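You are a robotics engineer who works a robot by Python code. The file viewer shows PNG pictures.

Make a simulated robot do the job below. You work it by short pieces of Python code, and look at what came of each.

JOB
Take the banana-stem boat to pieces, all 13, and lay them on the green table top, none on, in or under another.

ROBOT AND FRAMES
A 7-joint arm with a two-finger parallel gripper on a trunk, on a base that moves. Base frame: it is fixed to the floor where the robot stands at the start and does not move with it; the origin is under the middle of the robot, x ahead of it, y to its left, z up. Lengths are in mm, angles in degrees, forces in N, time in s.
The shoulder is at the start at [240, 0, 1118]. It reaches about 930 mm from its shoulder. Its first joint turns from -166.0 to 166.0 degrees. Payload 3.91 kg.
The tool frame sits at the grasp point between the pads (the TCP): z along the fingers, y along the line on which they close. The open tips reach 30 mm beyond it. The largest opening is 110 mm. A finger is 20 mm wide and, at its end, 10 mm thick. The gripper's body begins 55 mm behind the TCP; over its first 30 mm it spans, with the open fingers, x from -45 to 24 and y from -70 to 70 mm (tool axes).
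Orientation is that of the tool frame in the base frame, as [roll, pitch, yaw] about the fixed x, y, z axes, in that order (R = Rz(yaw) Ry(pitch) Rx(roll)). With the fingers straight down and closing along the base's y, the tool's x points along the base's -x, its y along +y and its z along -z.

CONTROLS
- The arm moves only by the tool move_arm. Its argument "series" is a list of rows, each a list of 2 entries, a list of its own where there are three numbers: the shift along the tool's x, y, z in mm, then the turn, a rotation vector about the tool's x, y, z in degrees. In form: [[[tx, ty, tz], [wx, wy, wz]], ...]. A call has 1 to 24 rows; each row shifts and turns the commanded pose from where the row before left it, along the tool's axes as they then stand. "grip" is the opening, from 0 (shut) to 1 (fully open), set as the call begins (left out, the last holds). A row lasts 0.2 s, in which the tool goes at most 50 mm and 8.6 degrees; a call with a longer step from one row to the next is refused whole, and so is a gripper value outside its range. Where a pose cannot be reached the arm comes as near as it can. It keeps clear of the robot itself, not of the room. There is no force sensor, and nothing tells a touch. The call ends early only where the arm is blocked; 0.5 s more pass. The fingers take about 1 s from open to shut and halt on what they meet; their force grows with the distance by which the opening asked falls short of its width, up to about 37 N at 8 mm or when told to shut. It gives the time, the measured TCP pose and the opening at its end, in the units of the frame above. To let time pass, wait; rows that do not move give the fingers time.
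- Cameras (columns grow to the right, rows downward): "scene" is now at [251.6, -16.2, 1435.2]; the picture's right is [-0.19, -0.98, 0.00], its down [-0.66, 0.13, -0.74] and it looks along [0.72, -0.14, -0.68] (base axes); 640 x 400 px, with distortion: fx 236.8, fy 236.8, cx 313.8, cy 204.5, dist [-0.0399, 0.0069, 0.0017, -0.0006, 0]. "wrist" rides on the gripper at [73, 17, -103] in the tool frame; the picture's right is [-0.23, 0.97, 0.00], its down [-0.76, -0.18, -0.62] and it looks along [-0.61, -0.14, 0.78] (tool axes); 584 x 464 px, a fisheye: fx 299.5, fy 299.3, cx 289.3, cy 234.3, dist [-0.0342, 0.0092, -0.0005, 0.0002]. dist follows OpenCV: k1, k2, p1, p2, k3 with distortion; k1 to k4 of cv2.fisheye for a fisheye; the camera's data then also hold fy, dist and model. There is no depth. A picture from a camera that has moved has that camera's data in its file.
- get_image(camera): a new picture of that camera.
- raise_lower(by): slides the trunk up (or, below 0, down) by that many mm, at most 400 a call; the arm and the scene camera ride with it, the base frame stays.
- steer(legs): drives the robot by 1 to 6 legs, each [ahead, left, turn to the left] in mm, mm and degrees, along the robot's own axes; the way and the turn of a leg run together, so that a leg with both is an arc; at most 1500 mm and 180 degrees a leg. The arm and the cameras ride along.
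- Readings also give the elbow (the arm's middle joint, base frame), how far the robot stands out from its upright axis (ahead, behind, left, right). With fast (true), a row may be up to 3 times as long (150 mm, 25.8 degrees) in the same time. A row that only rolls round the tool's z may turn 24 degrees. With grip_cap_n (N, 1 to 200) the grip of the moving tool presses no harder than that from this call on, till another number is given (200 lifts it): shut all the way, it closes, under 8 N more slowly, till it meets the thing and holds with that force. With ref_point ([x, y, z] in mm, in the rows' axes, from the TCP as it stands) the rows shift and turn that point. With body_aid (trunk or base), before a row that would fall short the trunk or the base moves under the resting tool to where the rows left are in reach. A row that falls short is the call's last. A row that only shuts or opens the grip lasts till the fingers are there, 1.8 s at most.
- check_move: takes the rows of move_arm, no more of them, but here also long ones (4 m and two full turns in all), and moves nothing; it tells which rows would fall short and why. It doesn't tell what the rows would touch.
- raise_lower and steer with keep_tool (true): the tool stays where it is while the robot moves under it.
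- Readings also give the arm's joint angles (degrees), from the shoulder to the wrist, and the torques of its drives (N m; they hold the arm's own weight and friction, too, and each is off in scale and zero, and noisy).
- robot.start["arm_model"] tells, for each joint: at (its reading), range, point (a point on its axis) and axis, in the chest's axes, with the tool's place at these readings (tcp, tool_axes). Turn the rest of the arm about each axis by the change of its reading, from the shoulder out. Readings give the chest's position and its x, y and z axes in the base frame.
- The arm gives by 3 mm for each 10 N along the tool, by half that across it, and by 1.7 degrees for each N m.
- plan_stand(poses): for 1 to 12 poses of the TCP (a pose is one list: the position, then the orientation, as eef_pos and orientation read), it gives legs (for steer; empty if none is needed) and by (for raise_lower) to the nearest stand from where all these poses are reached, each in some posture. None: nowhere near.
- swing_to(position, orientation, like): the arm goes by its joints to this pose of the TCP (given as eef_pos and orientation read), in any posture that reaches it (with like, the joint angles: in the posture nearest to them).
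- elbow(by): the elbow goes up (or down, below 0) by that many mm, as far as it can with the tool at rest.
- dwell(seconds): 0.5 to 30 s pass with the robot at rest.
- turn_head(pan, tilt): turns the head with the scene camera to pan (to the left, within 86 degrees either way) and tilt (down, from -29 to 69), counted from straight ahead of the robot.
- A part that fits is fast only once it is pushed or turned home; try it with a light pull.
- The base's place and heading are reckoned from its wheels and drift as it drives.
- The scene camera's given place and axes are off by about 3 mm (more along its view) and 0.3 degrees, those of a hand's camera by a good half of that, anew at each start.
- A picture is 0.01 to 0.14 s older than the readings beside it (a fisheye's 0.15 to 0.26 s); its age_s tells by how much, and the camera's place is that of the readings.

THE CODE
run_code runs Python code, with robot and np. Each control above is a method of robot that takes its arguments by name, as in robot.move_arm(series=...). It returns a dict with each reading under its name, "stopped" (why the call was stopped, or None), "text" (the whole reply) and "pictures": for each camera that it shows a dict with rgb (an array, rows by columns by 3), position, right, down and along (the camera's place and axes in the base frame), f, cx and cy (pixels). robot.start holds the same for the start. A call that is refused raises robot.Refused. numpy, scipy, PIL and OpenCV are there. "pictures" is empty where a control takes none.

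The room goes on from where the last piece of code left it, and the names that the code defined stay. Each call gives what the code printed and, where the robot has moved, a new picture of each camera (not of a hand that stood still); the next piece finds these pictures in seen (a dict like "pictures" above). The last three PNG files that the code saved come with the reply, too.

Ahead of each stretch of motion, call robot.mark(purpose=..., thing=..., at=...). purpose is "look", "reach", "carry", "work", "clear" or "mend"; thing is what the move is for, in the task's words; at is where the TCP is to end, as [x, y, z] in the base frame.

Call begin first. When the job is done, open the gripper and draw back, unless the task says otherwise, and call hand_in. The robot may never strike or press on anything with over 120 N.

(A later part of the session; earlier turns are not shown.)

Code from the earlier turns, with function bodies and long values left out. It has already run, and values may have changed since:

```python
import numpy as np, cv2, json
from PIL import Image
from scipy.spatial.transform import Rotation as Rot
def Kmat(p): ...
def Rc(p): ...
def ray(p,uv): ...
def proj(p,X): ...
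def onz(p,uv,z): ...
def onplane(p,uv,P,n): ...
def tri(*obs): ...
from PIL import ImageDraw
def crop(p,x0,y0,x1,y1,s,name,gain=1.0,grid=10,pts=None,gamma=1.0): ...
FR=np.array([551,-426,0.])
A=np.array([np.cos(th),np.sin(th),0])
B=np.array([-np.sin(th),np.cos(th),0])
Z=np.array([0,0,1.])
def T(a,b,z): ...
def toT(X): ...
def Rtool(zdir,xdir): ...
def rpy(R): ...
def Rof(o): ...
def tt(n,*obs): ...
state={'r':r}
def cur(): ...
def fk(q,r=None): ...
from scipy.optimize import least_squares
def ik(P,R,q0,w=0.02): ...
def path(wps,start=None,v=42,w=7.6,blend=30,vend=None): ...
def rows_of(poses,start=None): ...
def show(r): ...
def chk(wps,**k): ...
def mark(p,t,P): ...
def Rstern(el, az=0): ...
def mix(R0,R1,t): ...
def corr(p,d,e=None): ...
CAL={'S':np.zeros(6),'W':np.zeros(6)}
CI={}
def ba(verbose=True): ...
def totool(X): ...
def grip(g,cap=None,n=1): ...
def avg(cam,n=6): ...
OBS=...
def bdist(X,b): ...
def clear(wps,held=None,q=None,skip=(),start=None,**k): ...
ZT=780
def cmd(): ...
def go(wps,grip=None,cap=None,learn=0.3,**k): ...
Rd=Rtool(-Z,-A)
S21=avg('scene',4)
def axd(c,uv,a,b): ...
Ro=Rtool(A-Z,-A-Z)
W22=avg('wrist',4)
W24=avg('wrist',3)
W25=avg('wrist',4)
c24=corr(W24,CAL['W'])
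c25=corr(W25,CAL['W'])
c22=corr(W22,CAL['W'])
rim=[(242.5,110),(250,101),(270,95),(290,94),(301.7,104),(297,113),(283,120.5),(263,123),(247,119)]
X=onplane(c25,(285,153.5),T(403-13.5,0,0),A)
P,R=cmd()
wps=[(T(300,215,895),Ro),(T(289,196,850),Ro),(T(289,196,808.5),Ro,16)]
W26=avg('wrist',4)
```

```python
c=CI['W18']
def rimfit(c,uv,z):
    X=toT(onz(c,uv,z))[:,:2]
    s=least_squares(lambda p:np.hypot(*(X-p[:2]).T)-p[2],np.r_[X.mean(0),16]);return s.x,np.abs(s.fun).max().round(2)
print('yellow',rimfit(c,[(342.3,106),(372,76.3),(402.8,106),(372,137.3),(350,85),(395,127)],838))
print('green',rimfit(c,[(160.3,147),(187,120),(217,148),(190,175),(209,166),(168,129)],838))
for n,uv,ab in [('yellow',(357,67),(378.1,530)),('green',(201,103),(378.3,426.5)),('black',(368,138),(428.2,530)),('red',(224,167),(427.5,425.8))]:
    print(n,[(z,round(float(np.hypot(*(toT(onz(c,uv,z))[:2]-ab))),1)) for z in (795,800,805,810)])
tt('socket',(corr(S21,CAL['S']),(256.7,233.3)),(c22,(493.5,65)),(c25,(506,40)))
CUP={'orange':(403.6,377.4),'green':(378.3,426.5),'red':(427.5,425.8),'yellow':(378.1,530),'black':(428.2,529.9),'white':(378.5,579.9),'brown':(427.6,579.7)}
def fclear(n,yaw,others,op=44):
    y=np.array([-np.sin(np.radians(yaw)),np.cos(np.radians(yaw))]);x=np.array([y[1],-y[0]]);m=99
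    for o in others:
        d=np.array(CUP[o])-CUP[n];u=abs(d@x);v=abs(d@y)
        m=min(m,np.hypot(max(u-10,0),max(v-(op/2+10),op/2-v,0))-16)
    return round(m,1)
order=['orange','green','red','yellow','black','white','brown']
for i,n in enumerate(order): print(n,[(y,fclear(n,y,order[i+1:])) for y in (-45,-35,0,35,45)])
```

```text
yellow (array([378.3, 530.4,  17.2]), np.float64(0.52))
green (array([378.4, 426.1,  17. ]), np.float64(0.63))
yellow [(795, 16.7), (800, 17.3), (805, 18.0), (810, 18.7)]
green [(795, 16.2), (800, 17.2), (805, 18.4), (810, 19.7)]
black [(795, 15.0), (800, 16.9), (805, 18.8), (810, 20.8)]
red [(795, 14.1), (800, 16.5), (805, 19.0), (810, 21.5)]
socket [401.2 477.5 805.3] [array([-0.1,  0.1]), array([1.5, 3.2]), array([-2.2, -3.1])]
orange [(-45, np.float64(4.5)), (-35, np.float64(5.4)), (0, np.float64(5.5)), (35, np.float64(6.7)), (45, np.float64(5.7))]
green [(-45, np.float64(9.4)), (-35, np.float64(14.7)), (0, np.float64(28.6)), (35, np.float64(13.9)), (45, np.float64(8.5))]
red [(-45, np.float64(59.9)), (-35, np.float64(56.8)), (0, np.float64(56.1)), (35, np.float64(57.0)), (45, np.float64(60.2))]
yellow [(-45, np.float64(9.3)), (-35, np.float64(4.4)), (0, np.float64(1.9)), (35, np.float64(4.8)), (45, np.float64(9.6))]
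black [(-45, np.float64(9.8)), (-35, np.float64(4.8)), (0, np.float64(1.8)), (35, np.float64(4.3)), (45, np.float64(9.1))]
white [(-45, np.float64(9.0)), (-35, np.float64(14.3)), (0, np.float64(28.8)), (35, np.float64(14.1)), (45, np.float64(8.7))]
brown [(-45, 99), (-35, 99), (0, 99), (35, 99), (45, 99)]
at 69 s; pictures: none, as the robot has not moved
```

```python
def ortho(c,a0,b0,z,half=40,res=0.2):
    g=np.arange(-half,half,res)+res/2
    aa,bb=np.meshgrid(a0-g,b0-g,indexing='ij')   # up=+a, left=+b
    X=FR+aa[...,None]*A+bb[...,None]*B+z*Z
    uv=proj(c,X.reshape(-1,3)).reshape(*aa.shape,2).astype(np.float32)
    return cv2.remap(c['rgb'].astype(np.float32),uv[...,0],uv[...,1],cv2.INTER_CUBIC)
def findcup(W,ab,z=838,name='a.png'):
    c=corr(W,CAL['W']);res=.2;half=40
    im=ortho(c,ab[0],ab[1],z,half,res);g=cv2.GaussianBlur(im,(0,0),1.5)
    ang=np.linspace(0,2*np.pi,72,endpoint=False);best=(-1,0,0)
    def samp(da,db,rr):
        x=((half-db+rr*np.cos(ang))/res-.5).astype(np.float32)[None];y=((half-da+rr*np.sin(ang))/res-.5).astype(np.float32)[None]
        return cv2.remap(g,x,y,cv2.INTER_LINEAR)[0]
    for da in np.arange(-7,7.1,.25):
        for db in np.arange(-7,7.1,.25):
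            m=samp(da,db,16.2);s=np.sqrt(np.linalg.norm(m-samp(da,db,14.3),axis=1)).mean()+np.sqrt(np.linalg.norm(m-samp(da,db,18.1),axis=1)).mean()
            if s>best[0]: best=(s,da,db)
    _,da,db=best
    I=Image.fromarray(np.clip(cv2.resize(im,None,fx=2,fy=2)*1.5,0,255).astype(np.uint8));D=ImageDraw.Draw(I);k=2/res
    def px(a,b): return ((half-(b-ab[1]))*k,(half-(a-ab[0]))*k)
    x,y=px(ab[0]+da,ab[1]+db);D.ellipse([x-17*k,y-17*k,x+17*k,y+17*k],outline='magenta')
    t=toT(cur()[0]);x,y=px(t[0],t[1]);D.line([x-10,y,x+10,y],fill='cyan');D.line([x,y-10,x,y+10],fill='cyan');I.save(name)
    p=np.array([ab[0]+da,ab[1]+db]);print('cup',p,'tcp',t,'cup-tcp',p-t[:2]);return p
def Ryaw(y): return Rot.from_euler('z',y,degrees=True).as_matrix()@Rd
mark('clear','bird figurehead',T(255,200,870))
r=robot.move_arm(series=[[[0,0,0],[0,0,0]]],grip=0.43);state['r']=r;show(r)
P,R=cmd()
OBS['birdL']=((282,319),(178,216),(ZT,847));OBS['plinth']=((387,420),(295,328),(820,863))
a,b=CUP['orange']
wps=[(P-45*R[:,2]+Z*15,R,25),(T(290,280,920),mix(R,Rd,.55)),(T(a-8,b-3,908),Rd),(T(a,b,880),Rd,22)]
clear(wps,start=cmd())
mark('reach','orange cup',T(a,b,855))
r=go(wps,learn=0.25)
Wc=avg('wrist',4);p=findcup(Wc,CUP['orange'])
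```

```text
t 69.3 tcpT [288.4 198.7 808.6] grip 47.0 q [-33.6, 71.5, 107.3, 122.1, -20.0, -88.5, -94.2] elbowT [124.3 557.3 992.9] stopped None 
 tau [-0.89, 12.59, -7.34, 3.16, 0.87, -0.04, -0.1] trunk [-633.0, 50.0]
12 rows; q end [-39.  78.  81.  84. -77. -98. -43.] near: {('hand', 'pennant'): (36, 0), ('hand', 'mastL'): (41, 0), ('hand', 'birdL'): (33, 0), ('cam', 'table'): (26, 0), ('cam', 'sail'): (13, 0), ('cam', 'mastL'): (22, 0)}
t 72.1 tcpT [403.1 377.5 877.2] grip 47.0 q [-39.7, 78.2, 82.1, 84.6, -77.8, -96.6, -42.9] elbowT [ 115.8  597.4 1046.5] stopped None 
 tau [0.09, 18.26, -8.2, 2.38, 0.06, 0.06, -0.15] trunk [-633.0, 50.0]
 errT [-0.5  0.1 -2.8] rot [0.1 0.3 0.1]
cup [403.6 377.1] tcp [403.1 377.5 877.2] cup-tcp [ 0.5 -0.3]
at 72 s; pictures: scene, wrist, a.png
```

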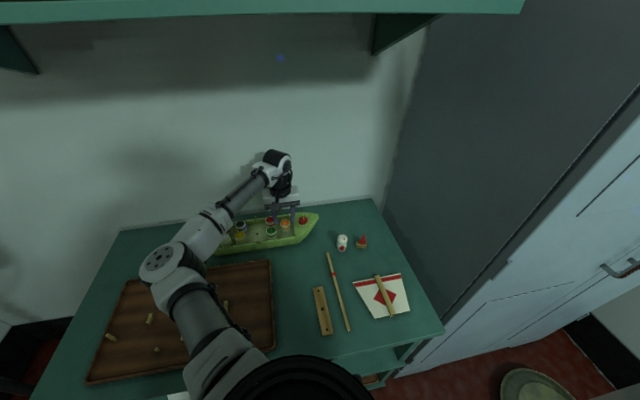

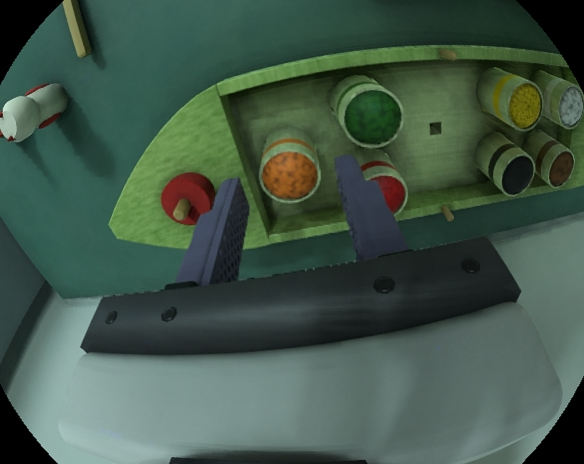

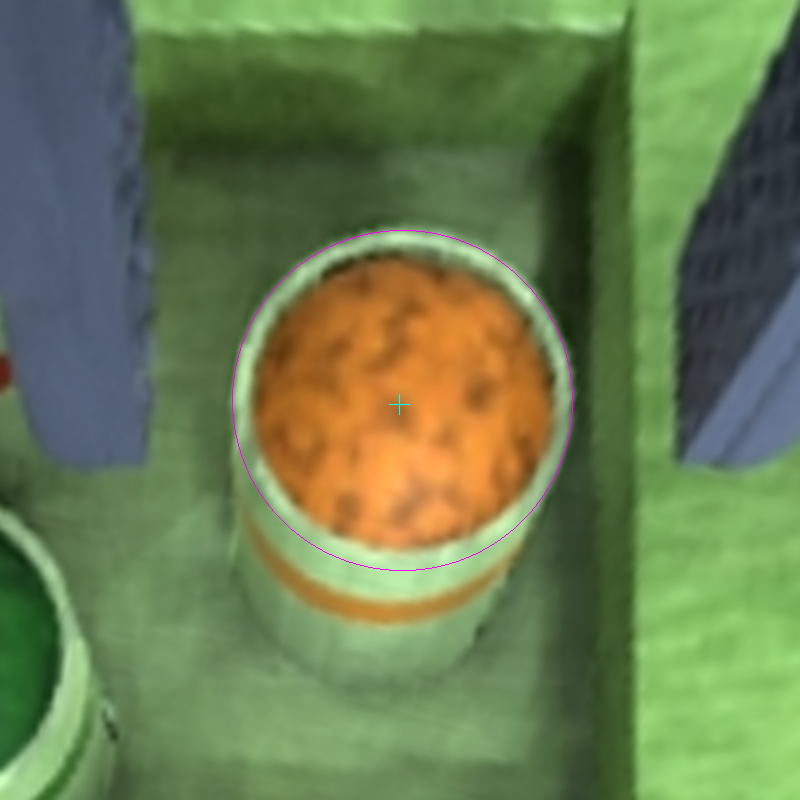

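```python
def pick(n,p,R,zg=855.5,op=0.39,lift=48):
    P,_=cmd();t=toT(cur()[0]);tc=toT(P)
    d=(tc-t)[:2]*0.6
    G=T(p[0]+d[0],p[1]+d[1],zg)
    mark('reach',n+' cup',G)
    kw={} if op is None or abs(state['r']['grip_width']-op*110)<3 else {'grip':op}
    go([(G,R,14)],learn=0.2,**kw)
    r=grip(0,15);state['zg']=0.5*(cur()[0][2]+cmd()[0][2])
    assert 30<r['grip_width']<37
    return r
r=pick('orange',p,Rd)
P,R=cmd()
mark('carry','orange cup',T(232,185,836))
r=go([(P+Z*45,R,16)],learn=0.15)
W28=avg('wrist',4);crop(W28,190,60,410,290,5,'a.png',1.5,10)
print(state['zg'])
```

```text
t 73.2 tcpT [403.3 376.9 855.5] grip 43.2 q [-39.8, 76.5, 83.2, 84.1, -76.1, -95.2, -42.4] elbowT [ 116.7  597.4 1036.1] stopped None 
 tau [-0.26, 17.97, -8.66, 2.86, 0.08, -0.04, -0.11] trunk [-633.0, 50.0]
 errT [-0.5 -0.2  0. ] rot [0.2 0.2 0.1]
t 74.4 tcpT [403.  377.4 856.9] grip 33.0 q [-39.7, 76.5, 83.2, 84.2, -76.0, -95.2, -42.5] elbowT [ 116.7  597.4 1036.1] stopped None 
 tau [-1.11, 17.8, -8.53, 2.13, 0.09, -0.16, -0.09] trunk [-633.0, 50.0]
t 75.7 tcpT [404.4 377.  900.3] grip 33.0 q [-39.4, 79.9, 80.5, 84.7, -79.1, -98.3, -43.1] elbowT [ 117.9  595.1 1058.2] stopped None 
 tau [-0.43, 18.56, -9.33, 2.01, -0.05, -0.19, -0.14] trunk [-633.0, 50.0]
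 errT [ 0.7 -0.1 -0.2] rot [-0.   0.1  0.1]
856.2
at 76 s; pictures: scene, wrist, a.png
```

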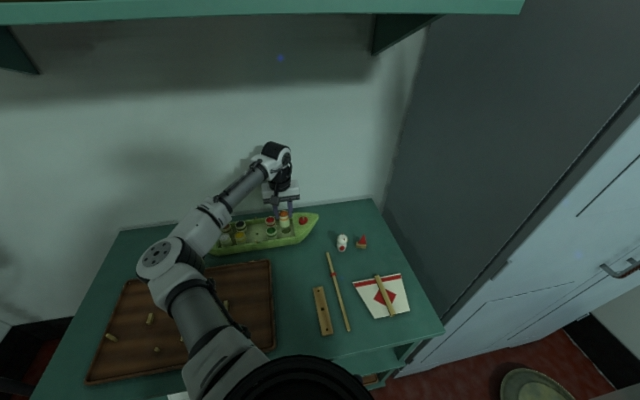

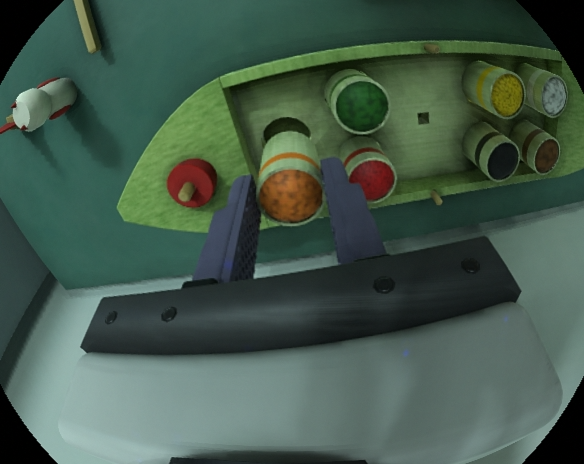

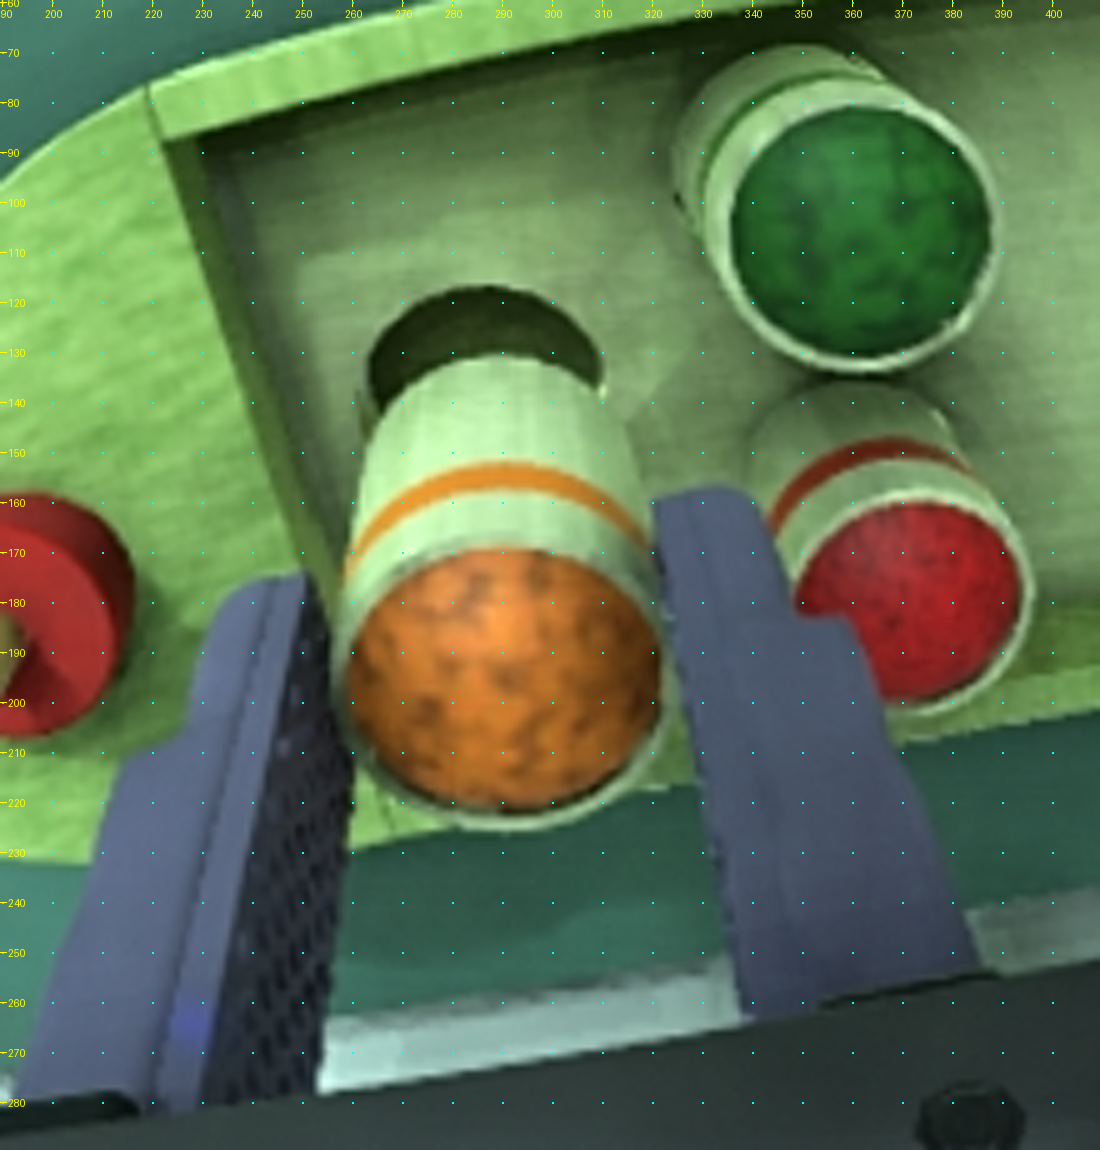

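```python
c=corr(W28,CAL['W']);P,R=cur()
rimp=[(256.7,197),(290,166),(324,192),(291,225.5),(268,218),(313,217)]
for dz in (16,18,20): print('rim',dz,rimfit(c,rimp,P[2]-dz))
bot=[(267,142),(275,134),(291,130.7),(303,133.5),(311,140.5)]
ctr=rimfit(c,rimp,P[2]-18)[0][:2]
for dz in (56,58,60,62,64,66,68,70): print(dz,np.hypot(*(toT(onz(c,bot,P[2]-dz))[:,:2]-ctr).T))
```

```text
rim 16 (array([404.2, 376.6,  16.5]), np.float64(0.41))
rim 18 (array([405.4, 376.3,  16.7]), np.float64(0.42))
rim 20 (array([406.6, 376. ,  17. ]), np.float64(0.43))
56 [19.6 21.2 21.3 20.9 19.4]
58 [19.2 20.6 20.6 20.3 18.9]
60 [18.8 20.  20.  19.7 18.5]
62 [18.4 19.4 19.3 19.1 18. ]
64 [18.  18.8 18.6 18.5 17.6]
66 [17.6 18.2 17.9 17.9 17.2]
68 [17.3 17.7 17.2 17.3 16.8]
70 [17.  17.1 16.5 16.7 16.4]
at 76 s; pictures: none, as the robot has not moved
```

```python
S28=avg('scene',8);cs=corr(S28,CAL['S'])
pts=[T(405-17,376.5,P[2]-dz) for dz in (18,68)]+[T(405+17,376.5,P[2]-18)]
crop(S28,270,200,300,240,24,'a.png',1.5,5,pts=proj(cs,pts))
```

```text
at 76 s; pictures: a.png
```

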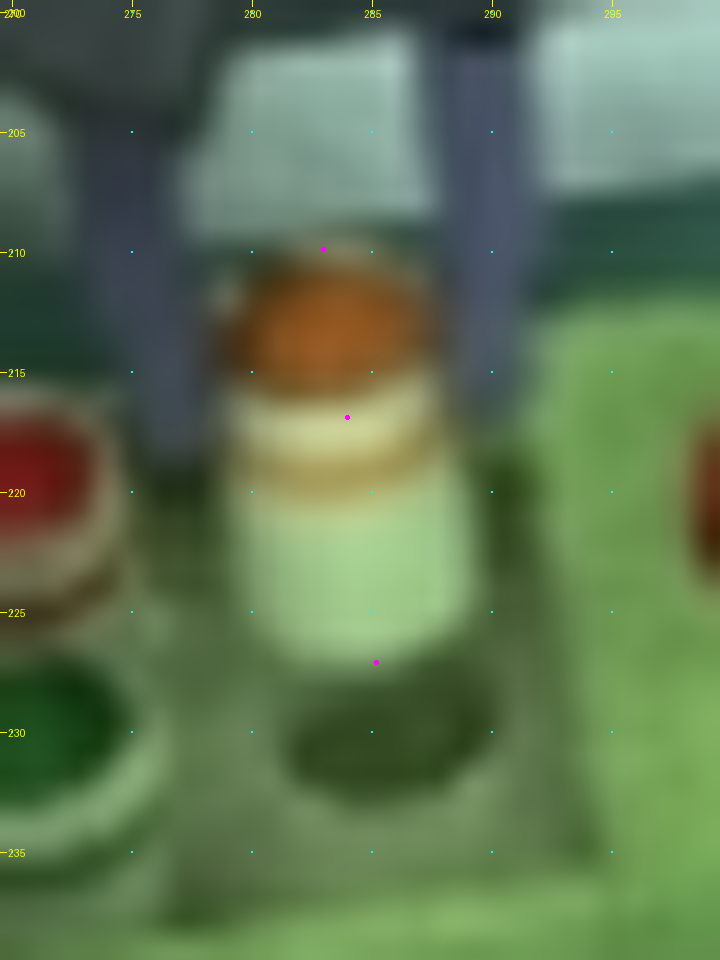

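```python
heldc=[[17*np.cos(t),17*np.sin(t),z] for t in np.linspace(0,2*np.pi,8,endpoint=False) for z in (18,68)]
OBS['hull']=((343,465),(255,700),(775,823))
P,R=cmd()
wps=[(T(345,355,920),Rd,30),(T(262,275,915),Rd),(T(230,185,890),Rd),(T(230,185,848.5),Rd,16)]
clear(wps,held=heldc,start=cmd())
r=go(wps,learn=0.1)
W29=avg('wrist',4);crop(W29,190,60,410,290,4,'a.png',1.5,10)
```

```text
12 rows; q end [-29.  73.  88. 112. -75. -98. -81.] near: {('held', 'hull'): (12, 0), ('held', 'plinth'): (25, 1), ('held', 'birdL'): (23, 6), ('held', 'mastL'): (39, 7), ('held', 'table'): (0, 11), ('held', 'sail'): (38, 11)}
t 78.4 tcpT [229.7 186.1 850.8] grip 33.0 q [-29.1, 76.4, 90.4, 112.1, -77.2, -94.6, -82.1] elbowT [ 148.1  536.7 1035.3] stopped None 
 tau [0.38, 12.39, -6.12, 1.57, -0.15, -0.04, -0.07] trunk [-633.0, 50.0]
 errT [-0.3  1.1  2.3] rot [ 0.2  0.1 -0. ]
at 78 s; pictures: scene, wrist, a.png
```

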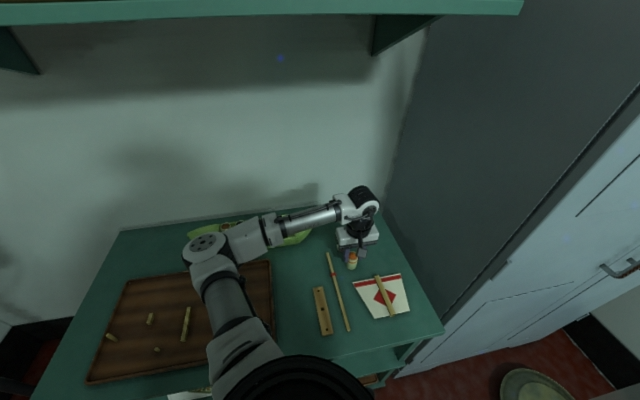

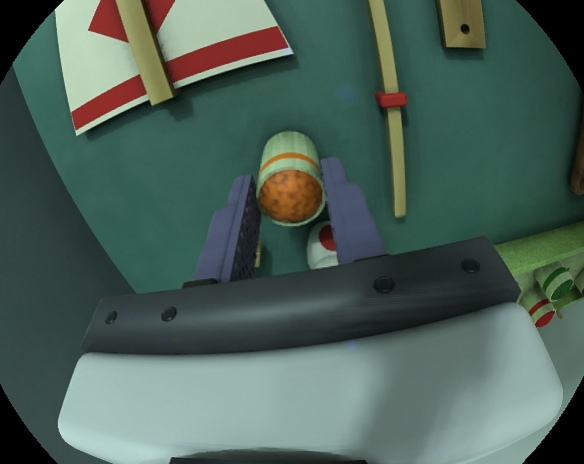

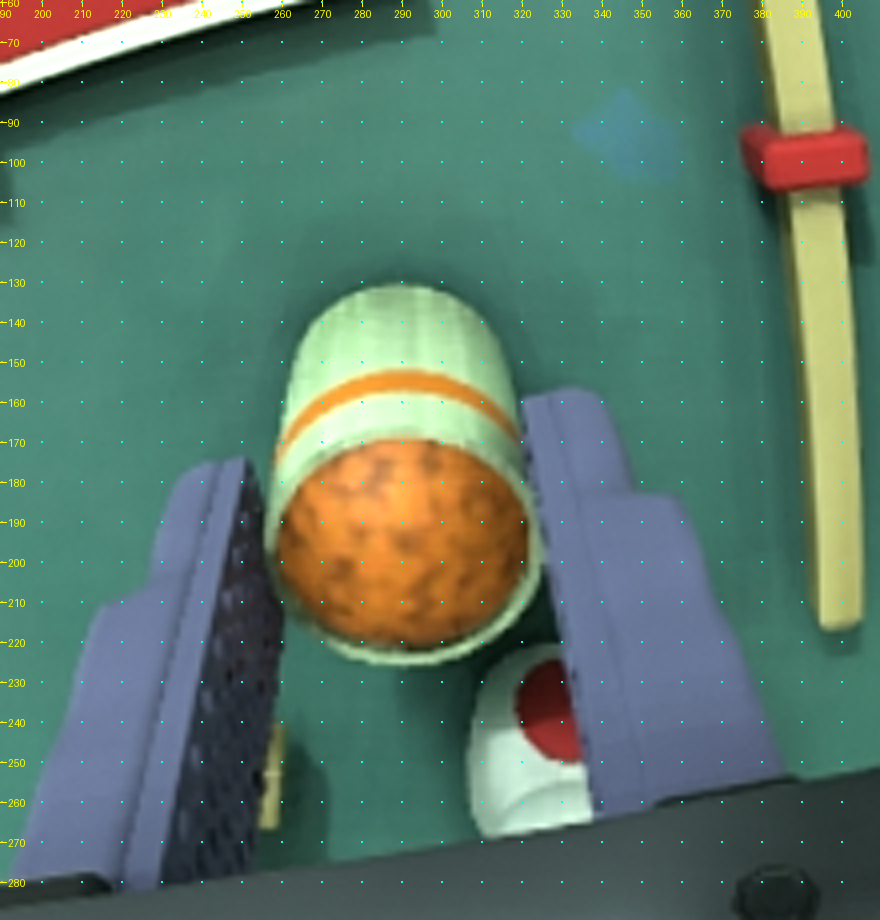

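```python
def release_and_reach(n0,n1,R1,op=0.40):
    P,R=cmd();t=toT(P)
    mark('clear',n0+' cup',P+Z*45)
    r=robot.move_arm(series=[[[0,0,0],[0,0,0]]],grip=op);state['r']=r;show(r)
    OBS[n0]=((t[0]-17,t[0]+17),(t[1]-17,t[1]+17),(ZT,832))
    a,b=CUP[n1];d=np.array([a,b])-t[:2];d/=np.linalg.norm(d)
    wps=[(P+Z*45,R,28),(T(a-8*d[0],b-8*d[1],903),R1),(T(a,b,880),R1,22)]
    clear(wps,start=cmd())
    mark('reach',n1+' cup',T(a,b,856))
    go(wps,learn=0.25)
    W=avg('wrist',4);return findcup(W,CUP[n1])
p=release_and_reach('orange','green',Rd)
```

```text
t 79.2 tcpT [229.1 185.8 845.9] grip 43.8 q [-29.1, 76.3, 90.7, 112.1, -76.9, -94.4, -82.1] elbowT [ 144.5  535.7 1032. ] stopped None 
 tau [-0.74, 13.76, -8.84, 2.28, 0.05, 0.06, -0.06] trunk [-633.0, 50.0]
11 rows; q end [-48.  81.  86.  91. -81. -94. -42.] near: {}
t 81.9 tcpT [381.1 425.1 881.4] grip 43.8 q [-47.8, 80.6, 85.6, 90.3, -80.6, -94.3, -41.3] elbowT [  88.3  636.7 1062. ] stopped None 
 tau [-0.27, 16.92, -8.82, 1.71, 0.14, 0.0, -0.17] trunk [-633.0, 50.0]
 errT [ 2.8 -1.4  1.4] rot [ 0.2  0.1 -0. ]
cup [380.3 424.8] tcp [381.1 425.1 881.4] cup-tcp [-0.8 -0.3]
at 82 s; pictures: scene, wrist, a.png
```

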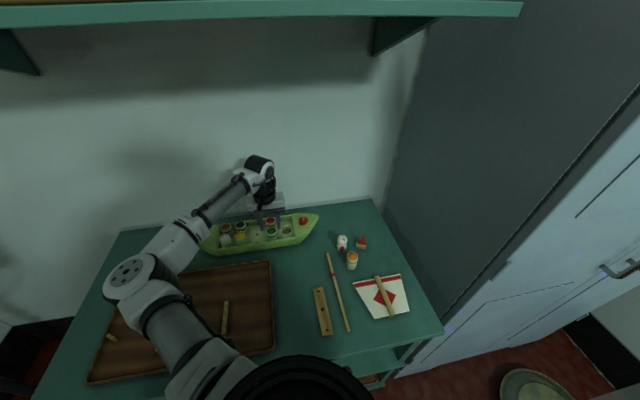

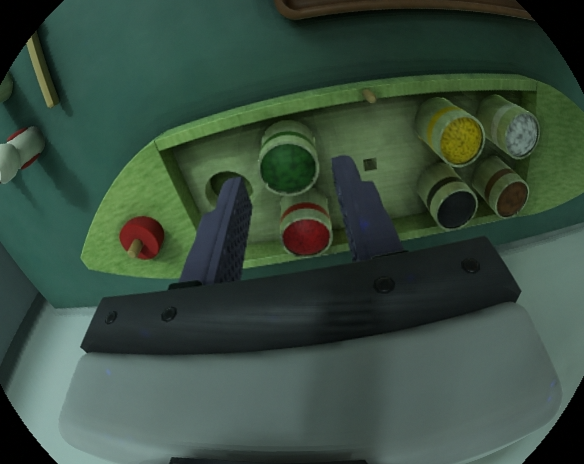

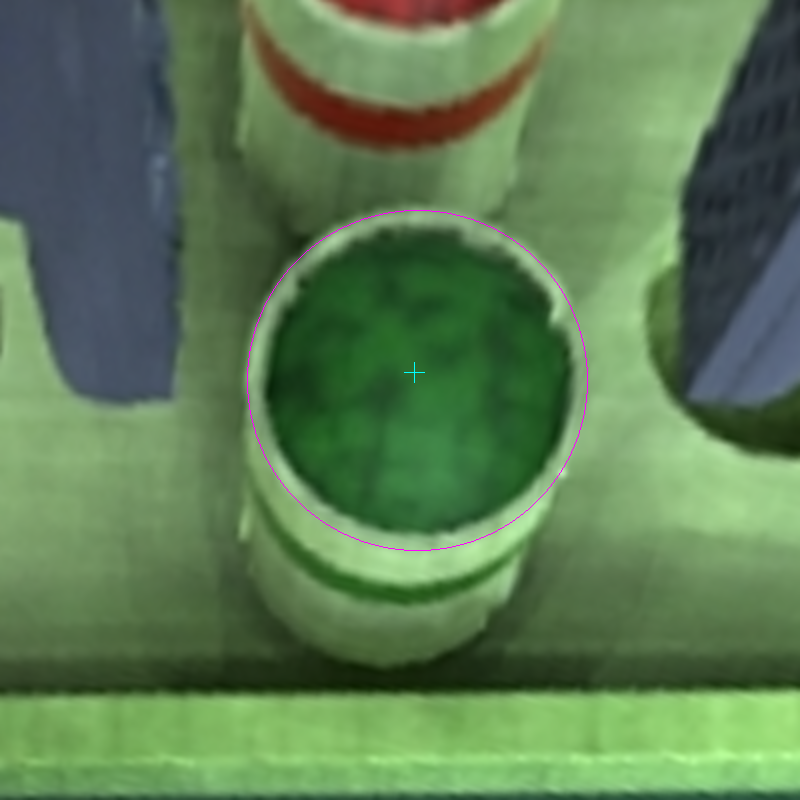

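```python
def pick(n,p,R,zg=855.5):
    t=toT(cur()[0]);tc=toT(cmd()[0]);d=(tc-t)[:2]*0.9
    assert np.linalg.norm(p-t[:2])<5
    G=T(p[0]+d[0],p[1]+d[1],zg)
    mark('reach',n+' cup',G)
    go([(G,R,14)],learn=0.2)
    r=grip(0,15)
    assert 30<r['grip_width']<37
def carry(n,a,b,R1,via=None):
    P,R=cmd();t=toT(P);zp=t[2]-6.2
    d=np.array([a,b])-t[:2];d/=np.linalg.norm(d)
    wps=[(P+Z*66,R,19)]+(via or [])+[(T(a-6*d[0],b-6*d[1],912),R1),(T(a,b,878),R1,28),(T(a,b,zp),R1,15)]
    clear(wps,held=heldc,start=cmd())
    mark('carry',n+' cup',T(a,b,zp))
    r=go(wps,learn=0.1)
    assert 30<r['grip_width']<37
    W=avg('wrist',2);crop(W,190,60,410,290,3,'b.png',1.5,10)
pick('green',p,Rd)
carry('green',218,325,Rd)
```

```text
t 82.9 tcpT [378.7 426.9 854.2] grip 43.8 q [-48.3, 78.4, 87.2, 90.3, -78.4, -92.7, -41.0] elbowT [  82.1  635.2 1049.1] stopped None 
 tau [-0.02, 17.1, -9.42, 1.25, -0.02, 0.05, -0.06] trunk [-633.0, 50.0]
 errT [ 0.3  1.2 -1.3] rot [ 0.2  0.1 -0. ]
t 84.1 tcpT [378.1 425.7 855.2] grip 33.0 q [-48.2, 78.4, 87.2, 90.4, -78.4, -92.7, -41.1] elbowT [  82.2  640.2 1050.8] stopped None 
 tau [-0.31, 17.46, -8.88, 2.16, 0.05, -0.05, -0.11] trunk [-633.0, 50.0]
13 rows; q end [-52.  75.  93. 123. -76. -96. -70.] near: {('held', 'table'): (0, 12), ('held', 'hull'): (0, 0), ('held', 'thwartL'): (25, 11)}
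t 87.0 tcpT [216.9 324.8 850.4] grip 32.9 q [-52.0, 76.0, 92.7, 123.1, -76.8, -95.5, -70.4] elbowT [  63.7  651.3 1030.6] stopped None 
 tau [-0.18, 13.52, -7.99, 2.53, 0.17, 0.04, -0.09] trunk [-633.0, 50.0]
 errT [-1.1 -0.2  1.4] rot [-0.2  0.  -0.1]
at 87 s; pictures: scene, wrist, b.png
```

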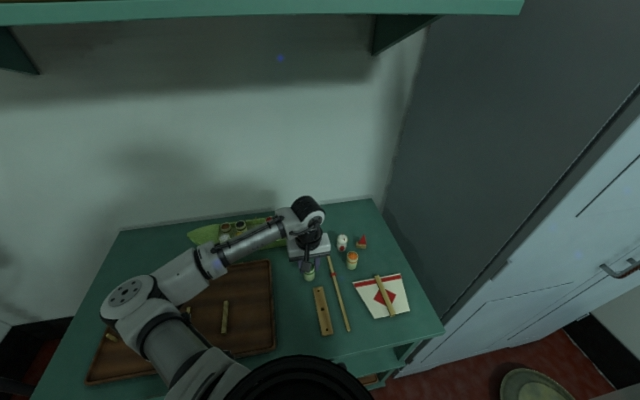

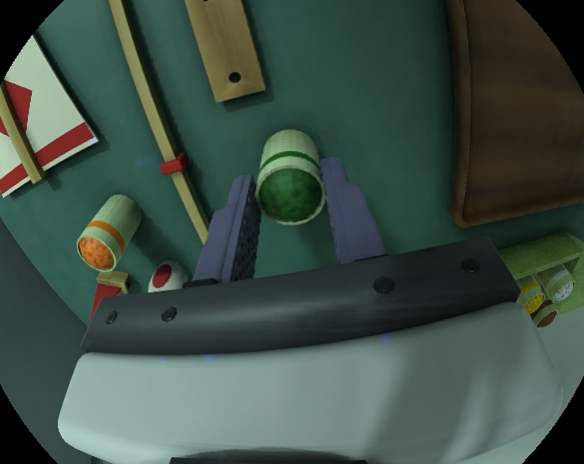

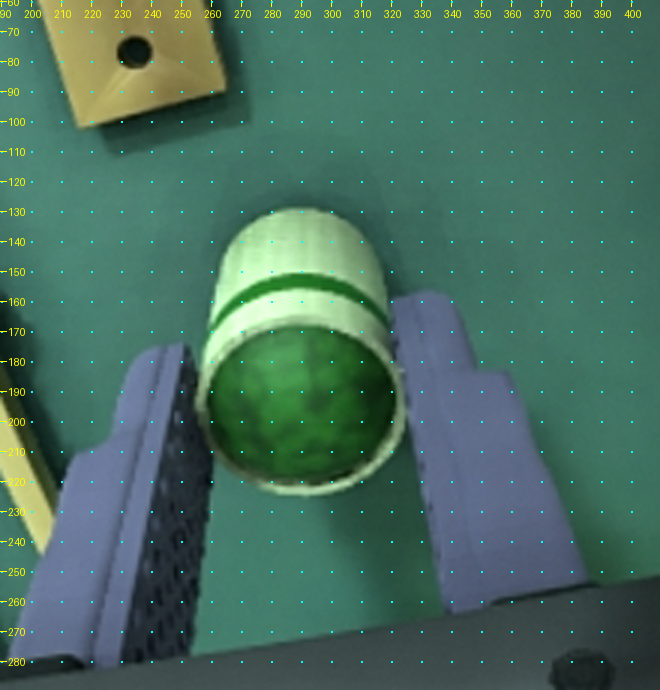

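```python
p=release_and_reach('green','red',Rd)
```

```text
t 88.0 tcpT [217.1 325.5 849.6] grip 43.9 q [-52.0, 76.0, 92.9, 123.1, -76.6, -95.4, -70.4] elbowT [  65.7  650.7 1028.9] stopped None 
 tau [-0.08, 13.13, -8.37, 1.85, 0.02, -0.01, -0.09] trunk [-633.0, 50.0]
10 rows; q end [-41.  82.  85.  78. -81. -93. -36.] near: {}
t 90.6 tcpT [427.9 426.4 881. ] grip 43.9 q [-41.3, 82.6, 85.3, 78.1, -81.7, -93.1, -35.8] elbowT [ 111.6  608.6 1072.1] stopped None 
 tau [-1.36, 18.65, -8.94, 1.56, 0.13, 0.01, -0.12] trunk [-633.0, 50.0]
 errT [0.4 0.6 1. ] rot [-0.2 -0.   0.1]
cup [429.8 426.8] tcp [427.9 426.4 881. ] cup-tcp [1.8 0.4]
at 91 s; pictures: scene, wrist, a.png
```

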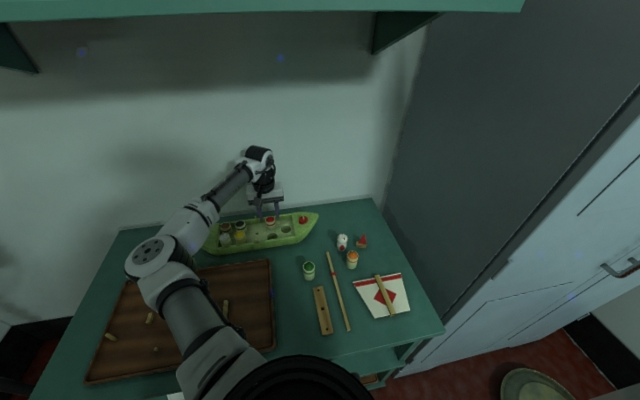

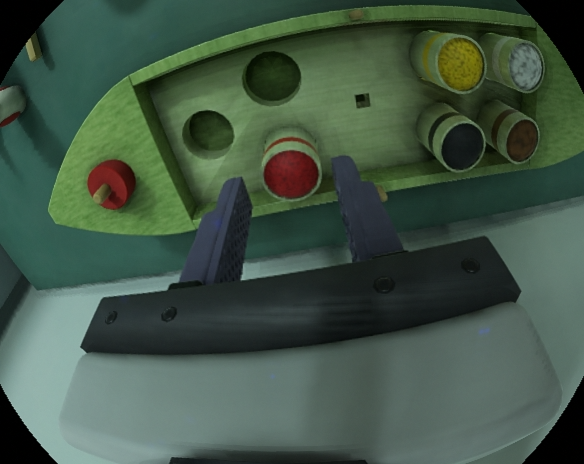

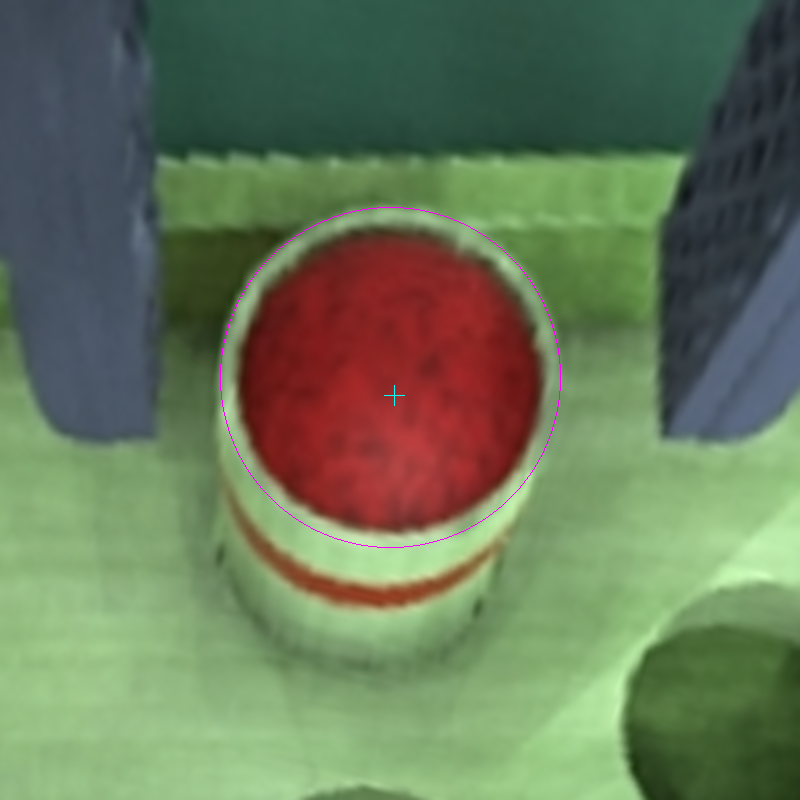

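```python
pick('red',p,Rd)
carry('red',282,325,Rd)
```

```text
t 91.7 tcpT [429.2 428.  855.9] grip 43.9 q [-41.2, 80.5, 86.3, 77.0, -79.8, -91.5, -35.0] elbowT [ 113.9  603.8 1058.7] stopped None 
 tau [-0.01, 18.82, -8.36, 1.73, 0.15, 0.02, -0.12] trunk [-633.0, 50.0]
 errT [-0.2  1.6  0.4] rot [-0.2 -0.   0.1]
t 92.9 tcpT [429.5 427.1 855. ] grip 33.2 q [-41.2, 80.5, 86.3, 77.0, -79.8, -91.5, -35.0] elbowT [ 113.9  603.8 1058.7] stopped None 
 tau [-0.53, 18.28, -8.32, 1.87, 0.19, -0.08, -0.14] trunk [-633.0, 50.0]
13 rows; q end [-47.  77.  90. 111. -78. -94. -63.] near: {('held', 'table'): (0, 12), ('held', 'hull'): (0, 0), ('held', 'plinth'): (41, 6), ('held', 'green'): (30, 10)}
t 95.8 tcpT [281.  323.  850.1] grip 33.2 q [-46.6, 77.2, 90.3, 110.9, -77.8, -94.4, -63.5] elbowT [  90.5  627.2 1035.5] stopped None 
 tau [-0.19, 13.61, -7.9, 0.96, 0.2, -0.01, -0.01] trunk [-633.0, 50.0]
 errT [-1.  -2.   0.7] rot [-0.2 -0.   0.1]
at 96 s; pictures: scene, wrist, b.png
```

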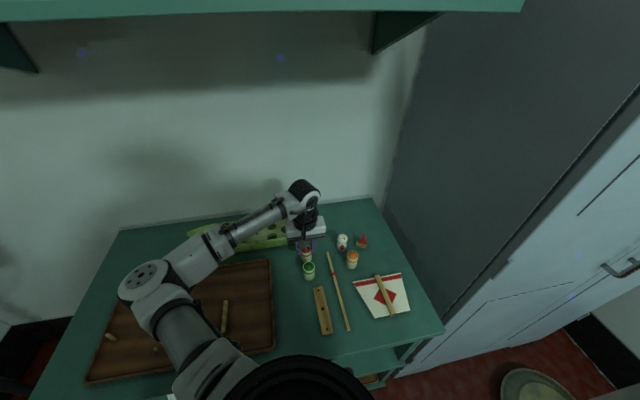

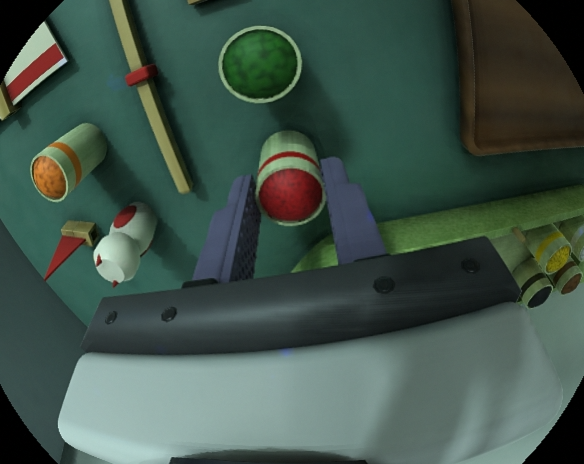

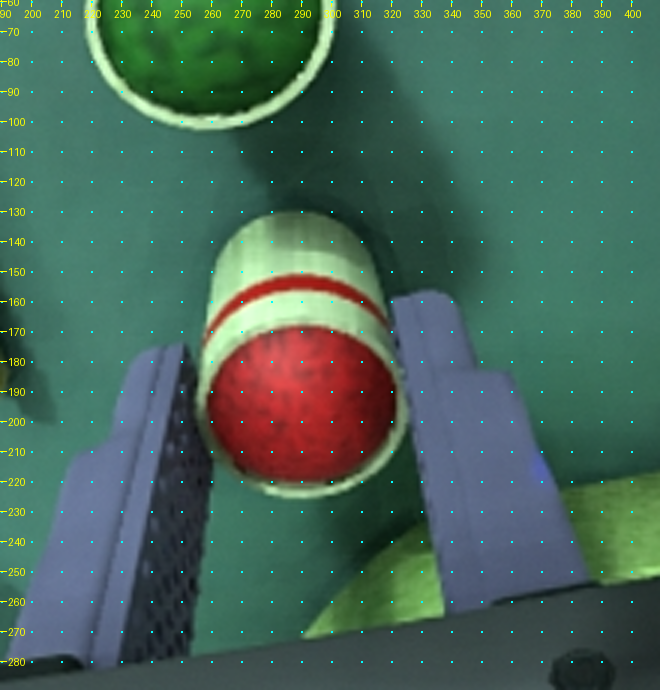

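```python
R45=Ryaw(-45)
p=release_and_reach('red','yellow',R45)
```

```text
t 96.6 tcpT [281.3 323.2 850.1] grip 44.0 q [-46.6, 77.2, 90.3, 110.9, -77.9, -94.4, -63.4] elbowT [  90.5  627.2 1035.5] stopped None 
 tau [0.07, 14.14, -9.1, 1.93, 0.01, -0.04, -0.06] trunk [-633.0, 50.0]
11 rows; q end [-57.  83.  87.  87. -83. -93.  15.] near: {}
t 99.2 tcpT [376.8 529.  879.8] grip 44.0 q [-56.9, 82.7, 87.3, 87.6, -82.4, -92.5, 15.0] elbowT [  49.1  678.3 1074.1] stopped None 
 tau [-0.01, 17.49, -8.55, 1.53, 0.14, 0.02, -0.14] trunk [-633.0, 50.0]
 errT [-1.3 -1.  -0.2] rot [-0.2  0.2 -0.1]
cup [377.9 530. ] tcp [376.8 529.  879.8] cup-tcp [1.1 1. ]
at 99 s; pictures: scene, wrist, a.png
```

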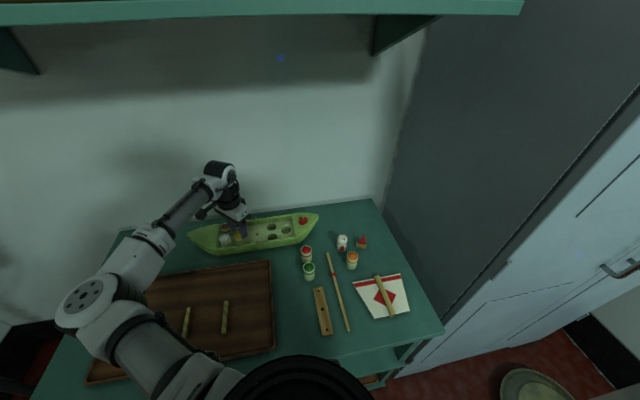

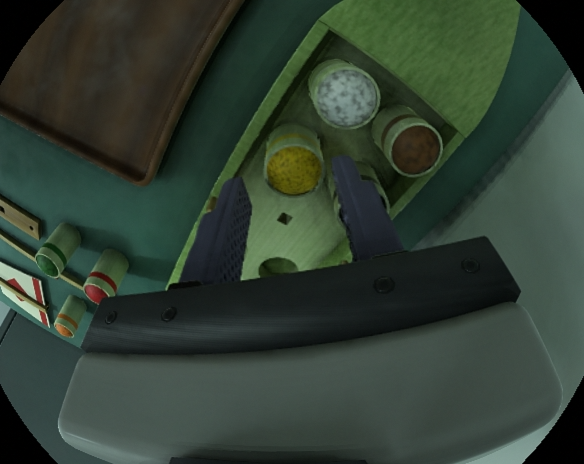

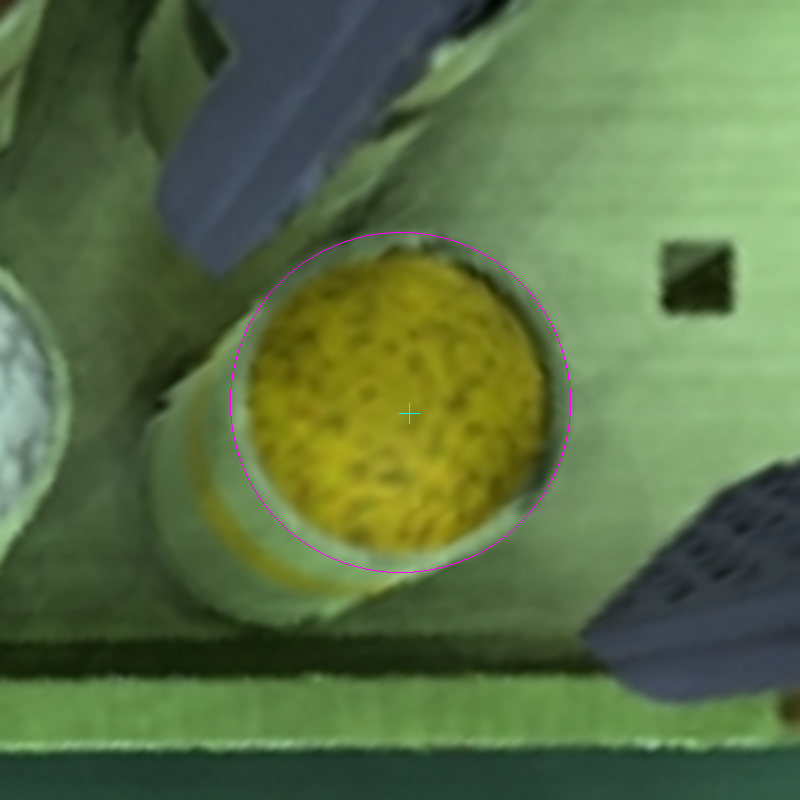

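```python
pick('yellow',p,R45)
carry('yellow',118,388,R45)
```

```text
t 100.4 tcpT [376.9 533.  855.7] grip 44.0 q [-57.0, 80.7, 88.6, 86.7, -80.4, -90.9, 15.7] elbowT [  49.2  676.5 1063.2] stopped None 
 tau [-0.18, 17.82, -8.78, 2.05, 0.09, 0.05, -0.17] trunk [-633.0, 50.0]
 errT [-1.8  2.3  0.2] rot [-0.2  0.1 -0.1]
t 101.8 tcpT [376.9 533.2 855.8] grip 33.1 q [-57.1, 80.6, 88.4, 86.5, -80.8, -90.9, 16.0] elbowT [  44.   677.3 1061.6] stopped None 
 tau [-0.29, 17.89, -9.34, 1.85, 0.07, -0.01, -0.06] trunk [-633.0, 50.0]
15 rows; q end [-71.  78.  99. 142. -75. -94. -26.] near: {('held', 'table'): (0, 14), ('held', 'hull'): (0, 0), ('held', 'tray'): (33, 12)}
t 105.2 tcpT [118.  387.6 850.1] grip 33.1 q [-70.8, 78.2, 98.5, 142.1, -76.2, -93.8, -26.4] elbowT [ -30.5  716.7 1035.7] stopped None 
 tau [-0.53, 10.5, -5.41, 1.89, 0.0, -0.2, -0.05] trunk [-633.0, 50.0]
 errT [-0.  -0.4  0.8] rot [ 0.2 -0.2 -0.2]
at 105 s; pictures: scene, wrist, b.png
```

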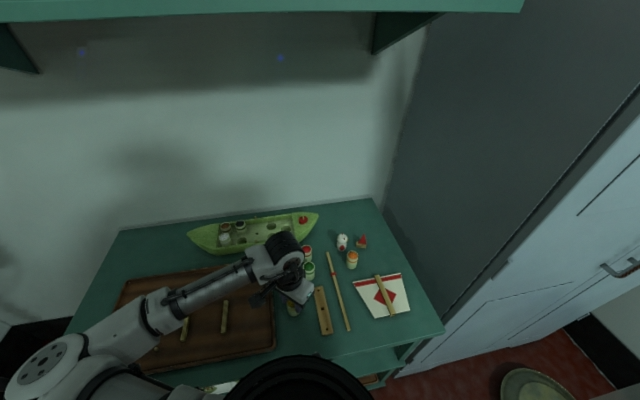

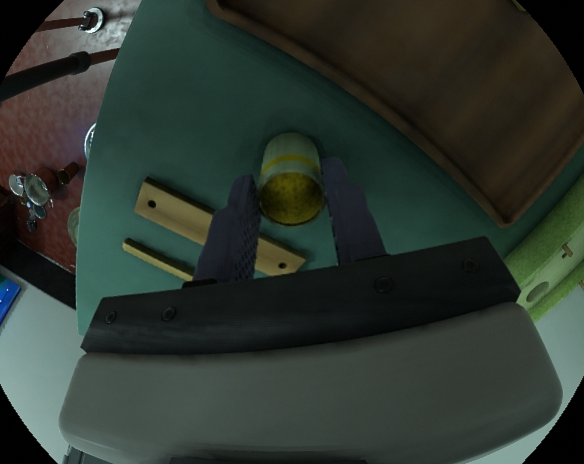

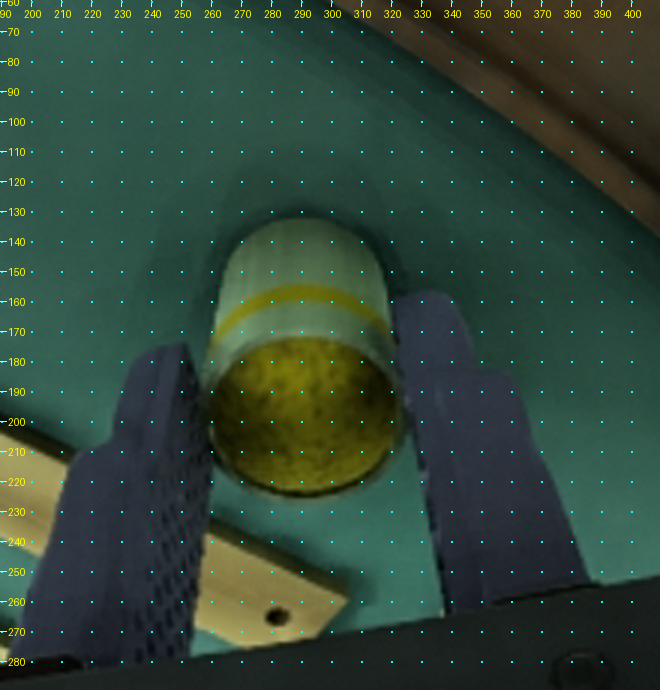

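```python
p=release_and_reach('yellow','black',R45)
```

```text
t 106.0 tcpT [117.7 387.2 848.8] grip 43.9 q [-70.9, 78.2, 98.7, 142.1, -76.0, -93.8, -26.4] elbowT [ -31.3  717.3 1035.2] stopped None 
 tau [0.03, 11.32, -6.54, 2.06, 0.1, -0.11, -0.11] trunk [-633.0, 50.0]
13 rows; q end [-49.  84.  87.  74. -83. -91.  21.] near: {('hand', 'wall'): (33, 12)}
t 109.1 tcpT [427.3 530.4 879.1] grip 43.9 q [-49.0, 83.4, 86.4, 73.4, -82.9, -91.4, 21.1] elbowT [  84.5  646.5 1078.6] stopped None 
 tau [-0.81, 19.48, -8.87, 1.55, 0.19, 0.06, -0.17] trunk [-633.0, 50.0]
 errT [-0.9  0.5 -0.9] rot [ 0.3 -0.2 -0.2]
cup [430.2 531.1] tcp [427.3 530.4 879.1] cup-tcp [2.9 0.7]
at 109 s; pictures: scene, wrist, a.png
```

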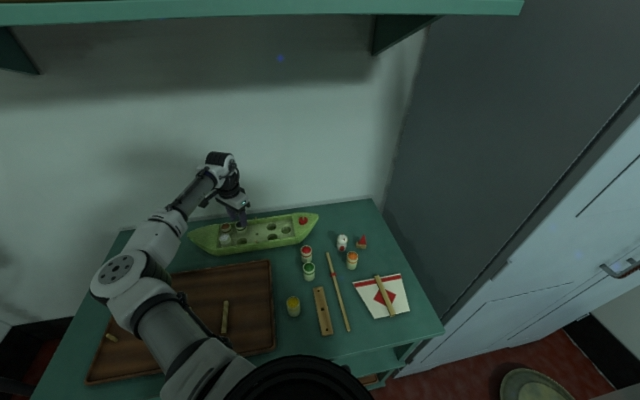

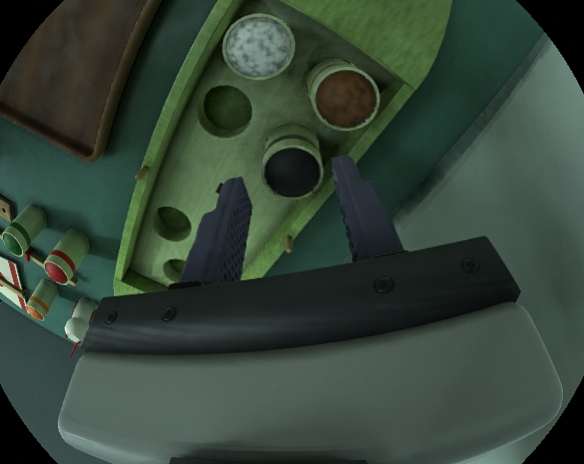

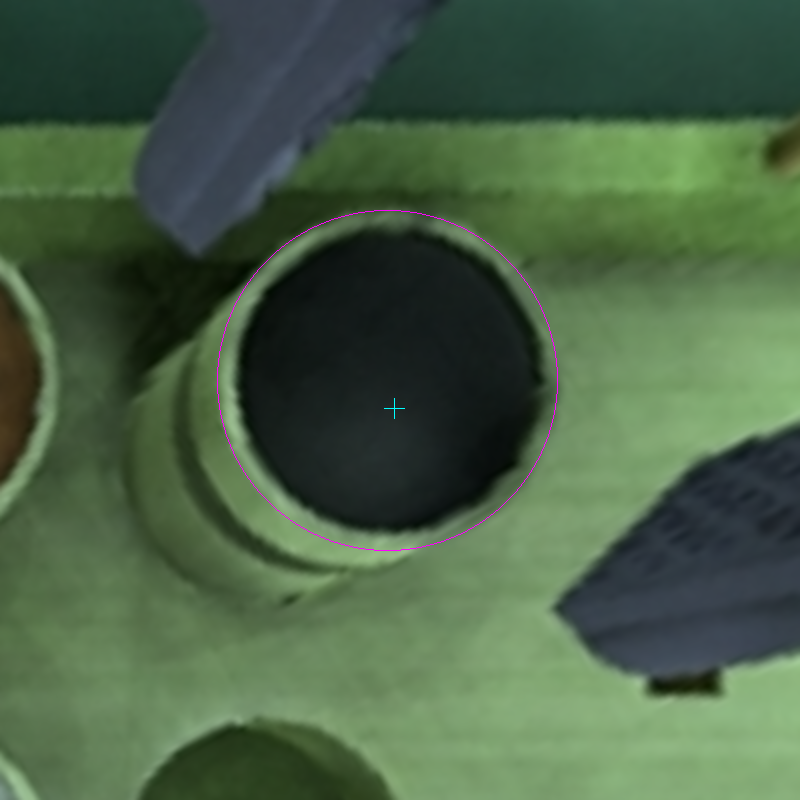

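```python
pick('black',p,R45)
carry('black',176,388,R45)
```

```text
t 110.2 tcpT [431.9 529.5 853.7] grip 43.9 q [-48.2, 81.3, 87.3, 71.8, -81.2, -89.7, 21.8] elbowT [  87.5  639.2 1067.1] stopped None 
 tau [-0.14, 20.06, -8.15, 1.14, 0.1, -0.03, -0.16] trunk [-633.0, 50.0]
 errT [ 1.1 -1.3 -1.8] rot [ 0.2 -0.2 -0.2]
t 111.4 tcpT [431.9 529.3 853.8] grip 32.8 q [-48.2, 81.4, 87.4, 72.0, -80.9, -89.8, 21.6] elbowT [  88.5  640.  1067.1] stopped None 
 tau [0.07, 19.83, -8.26, 2.1, 0.21, -0.08, -0.15] trunk [-633.0, 50.0]
15 rows; q end [-66.  78.  96. 132. -77. -94. -21.] near: {('hand', 'wall'): (31, 2), ('held', 'table'): (0, 14), ('held', 'hull'): (0, 0), ('held', 'green'): (36, 12), ('held', 'yellow'): (24, 12), ('held', 'tray'): (33, 14)}
t 114.8 tcpT [176.5 389.7 847.7] grip 32.8 q [-65.7, 78.4, 96.1, 132.0, -77.3, -93.3, -21.3] elbowT [  -2.4  702.2 1041.2] stopped None 
 tau [-0.43, 11.99, -7.43, 1.39, 0.09, -0.03, -0.08] trunk [-633.0, 50.0]
 errT [ 0.5  1.7 -1.2] rot [-0.1 -0.1 -0.1]
at 115 s; pictures: scene, wrist, b.png
```

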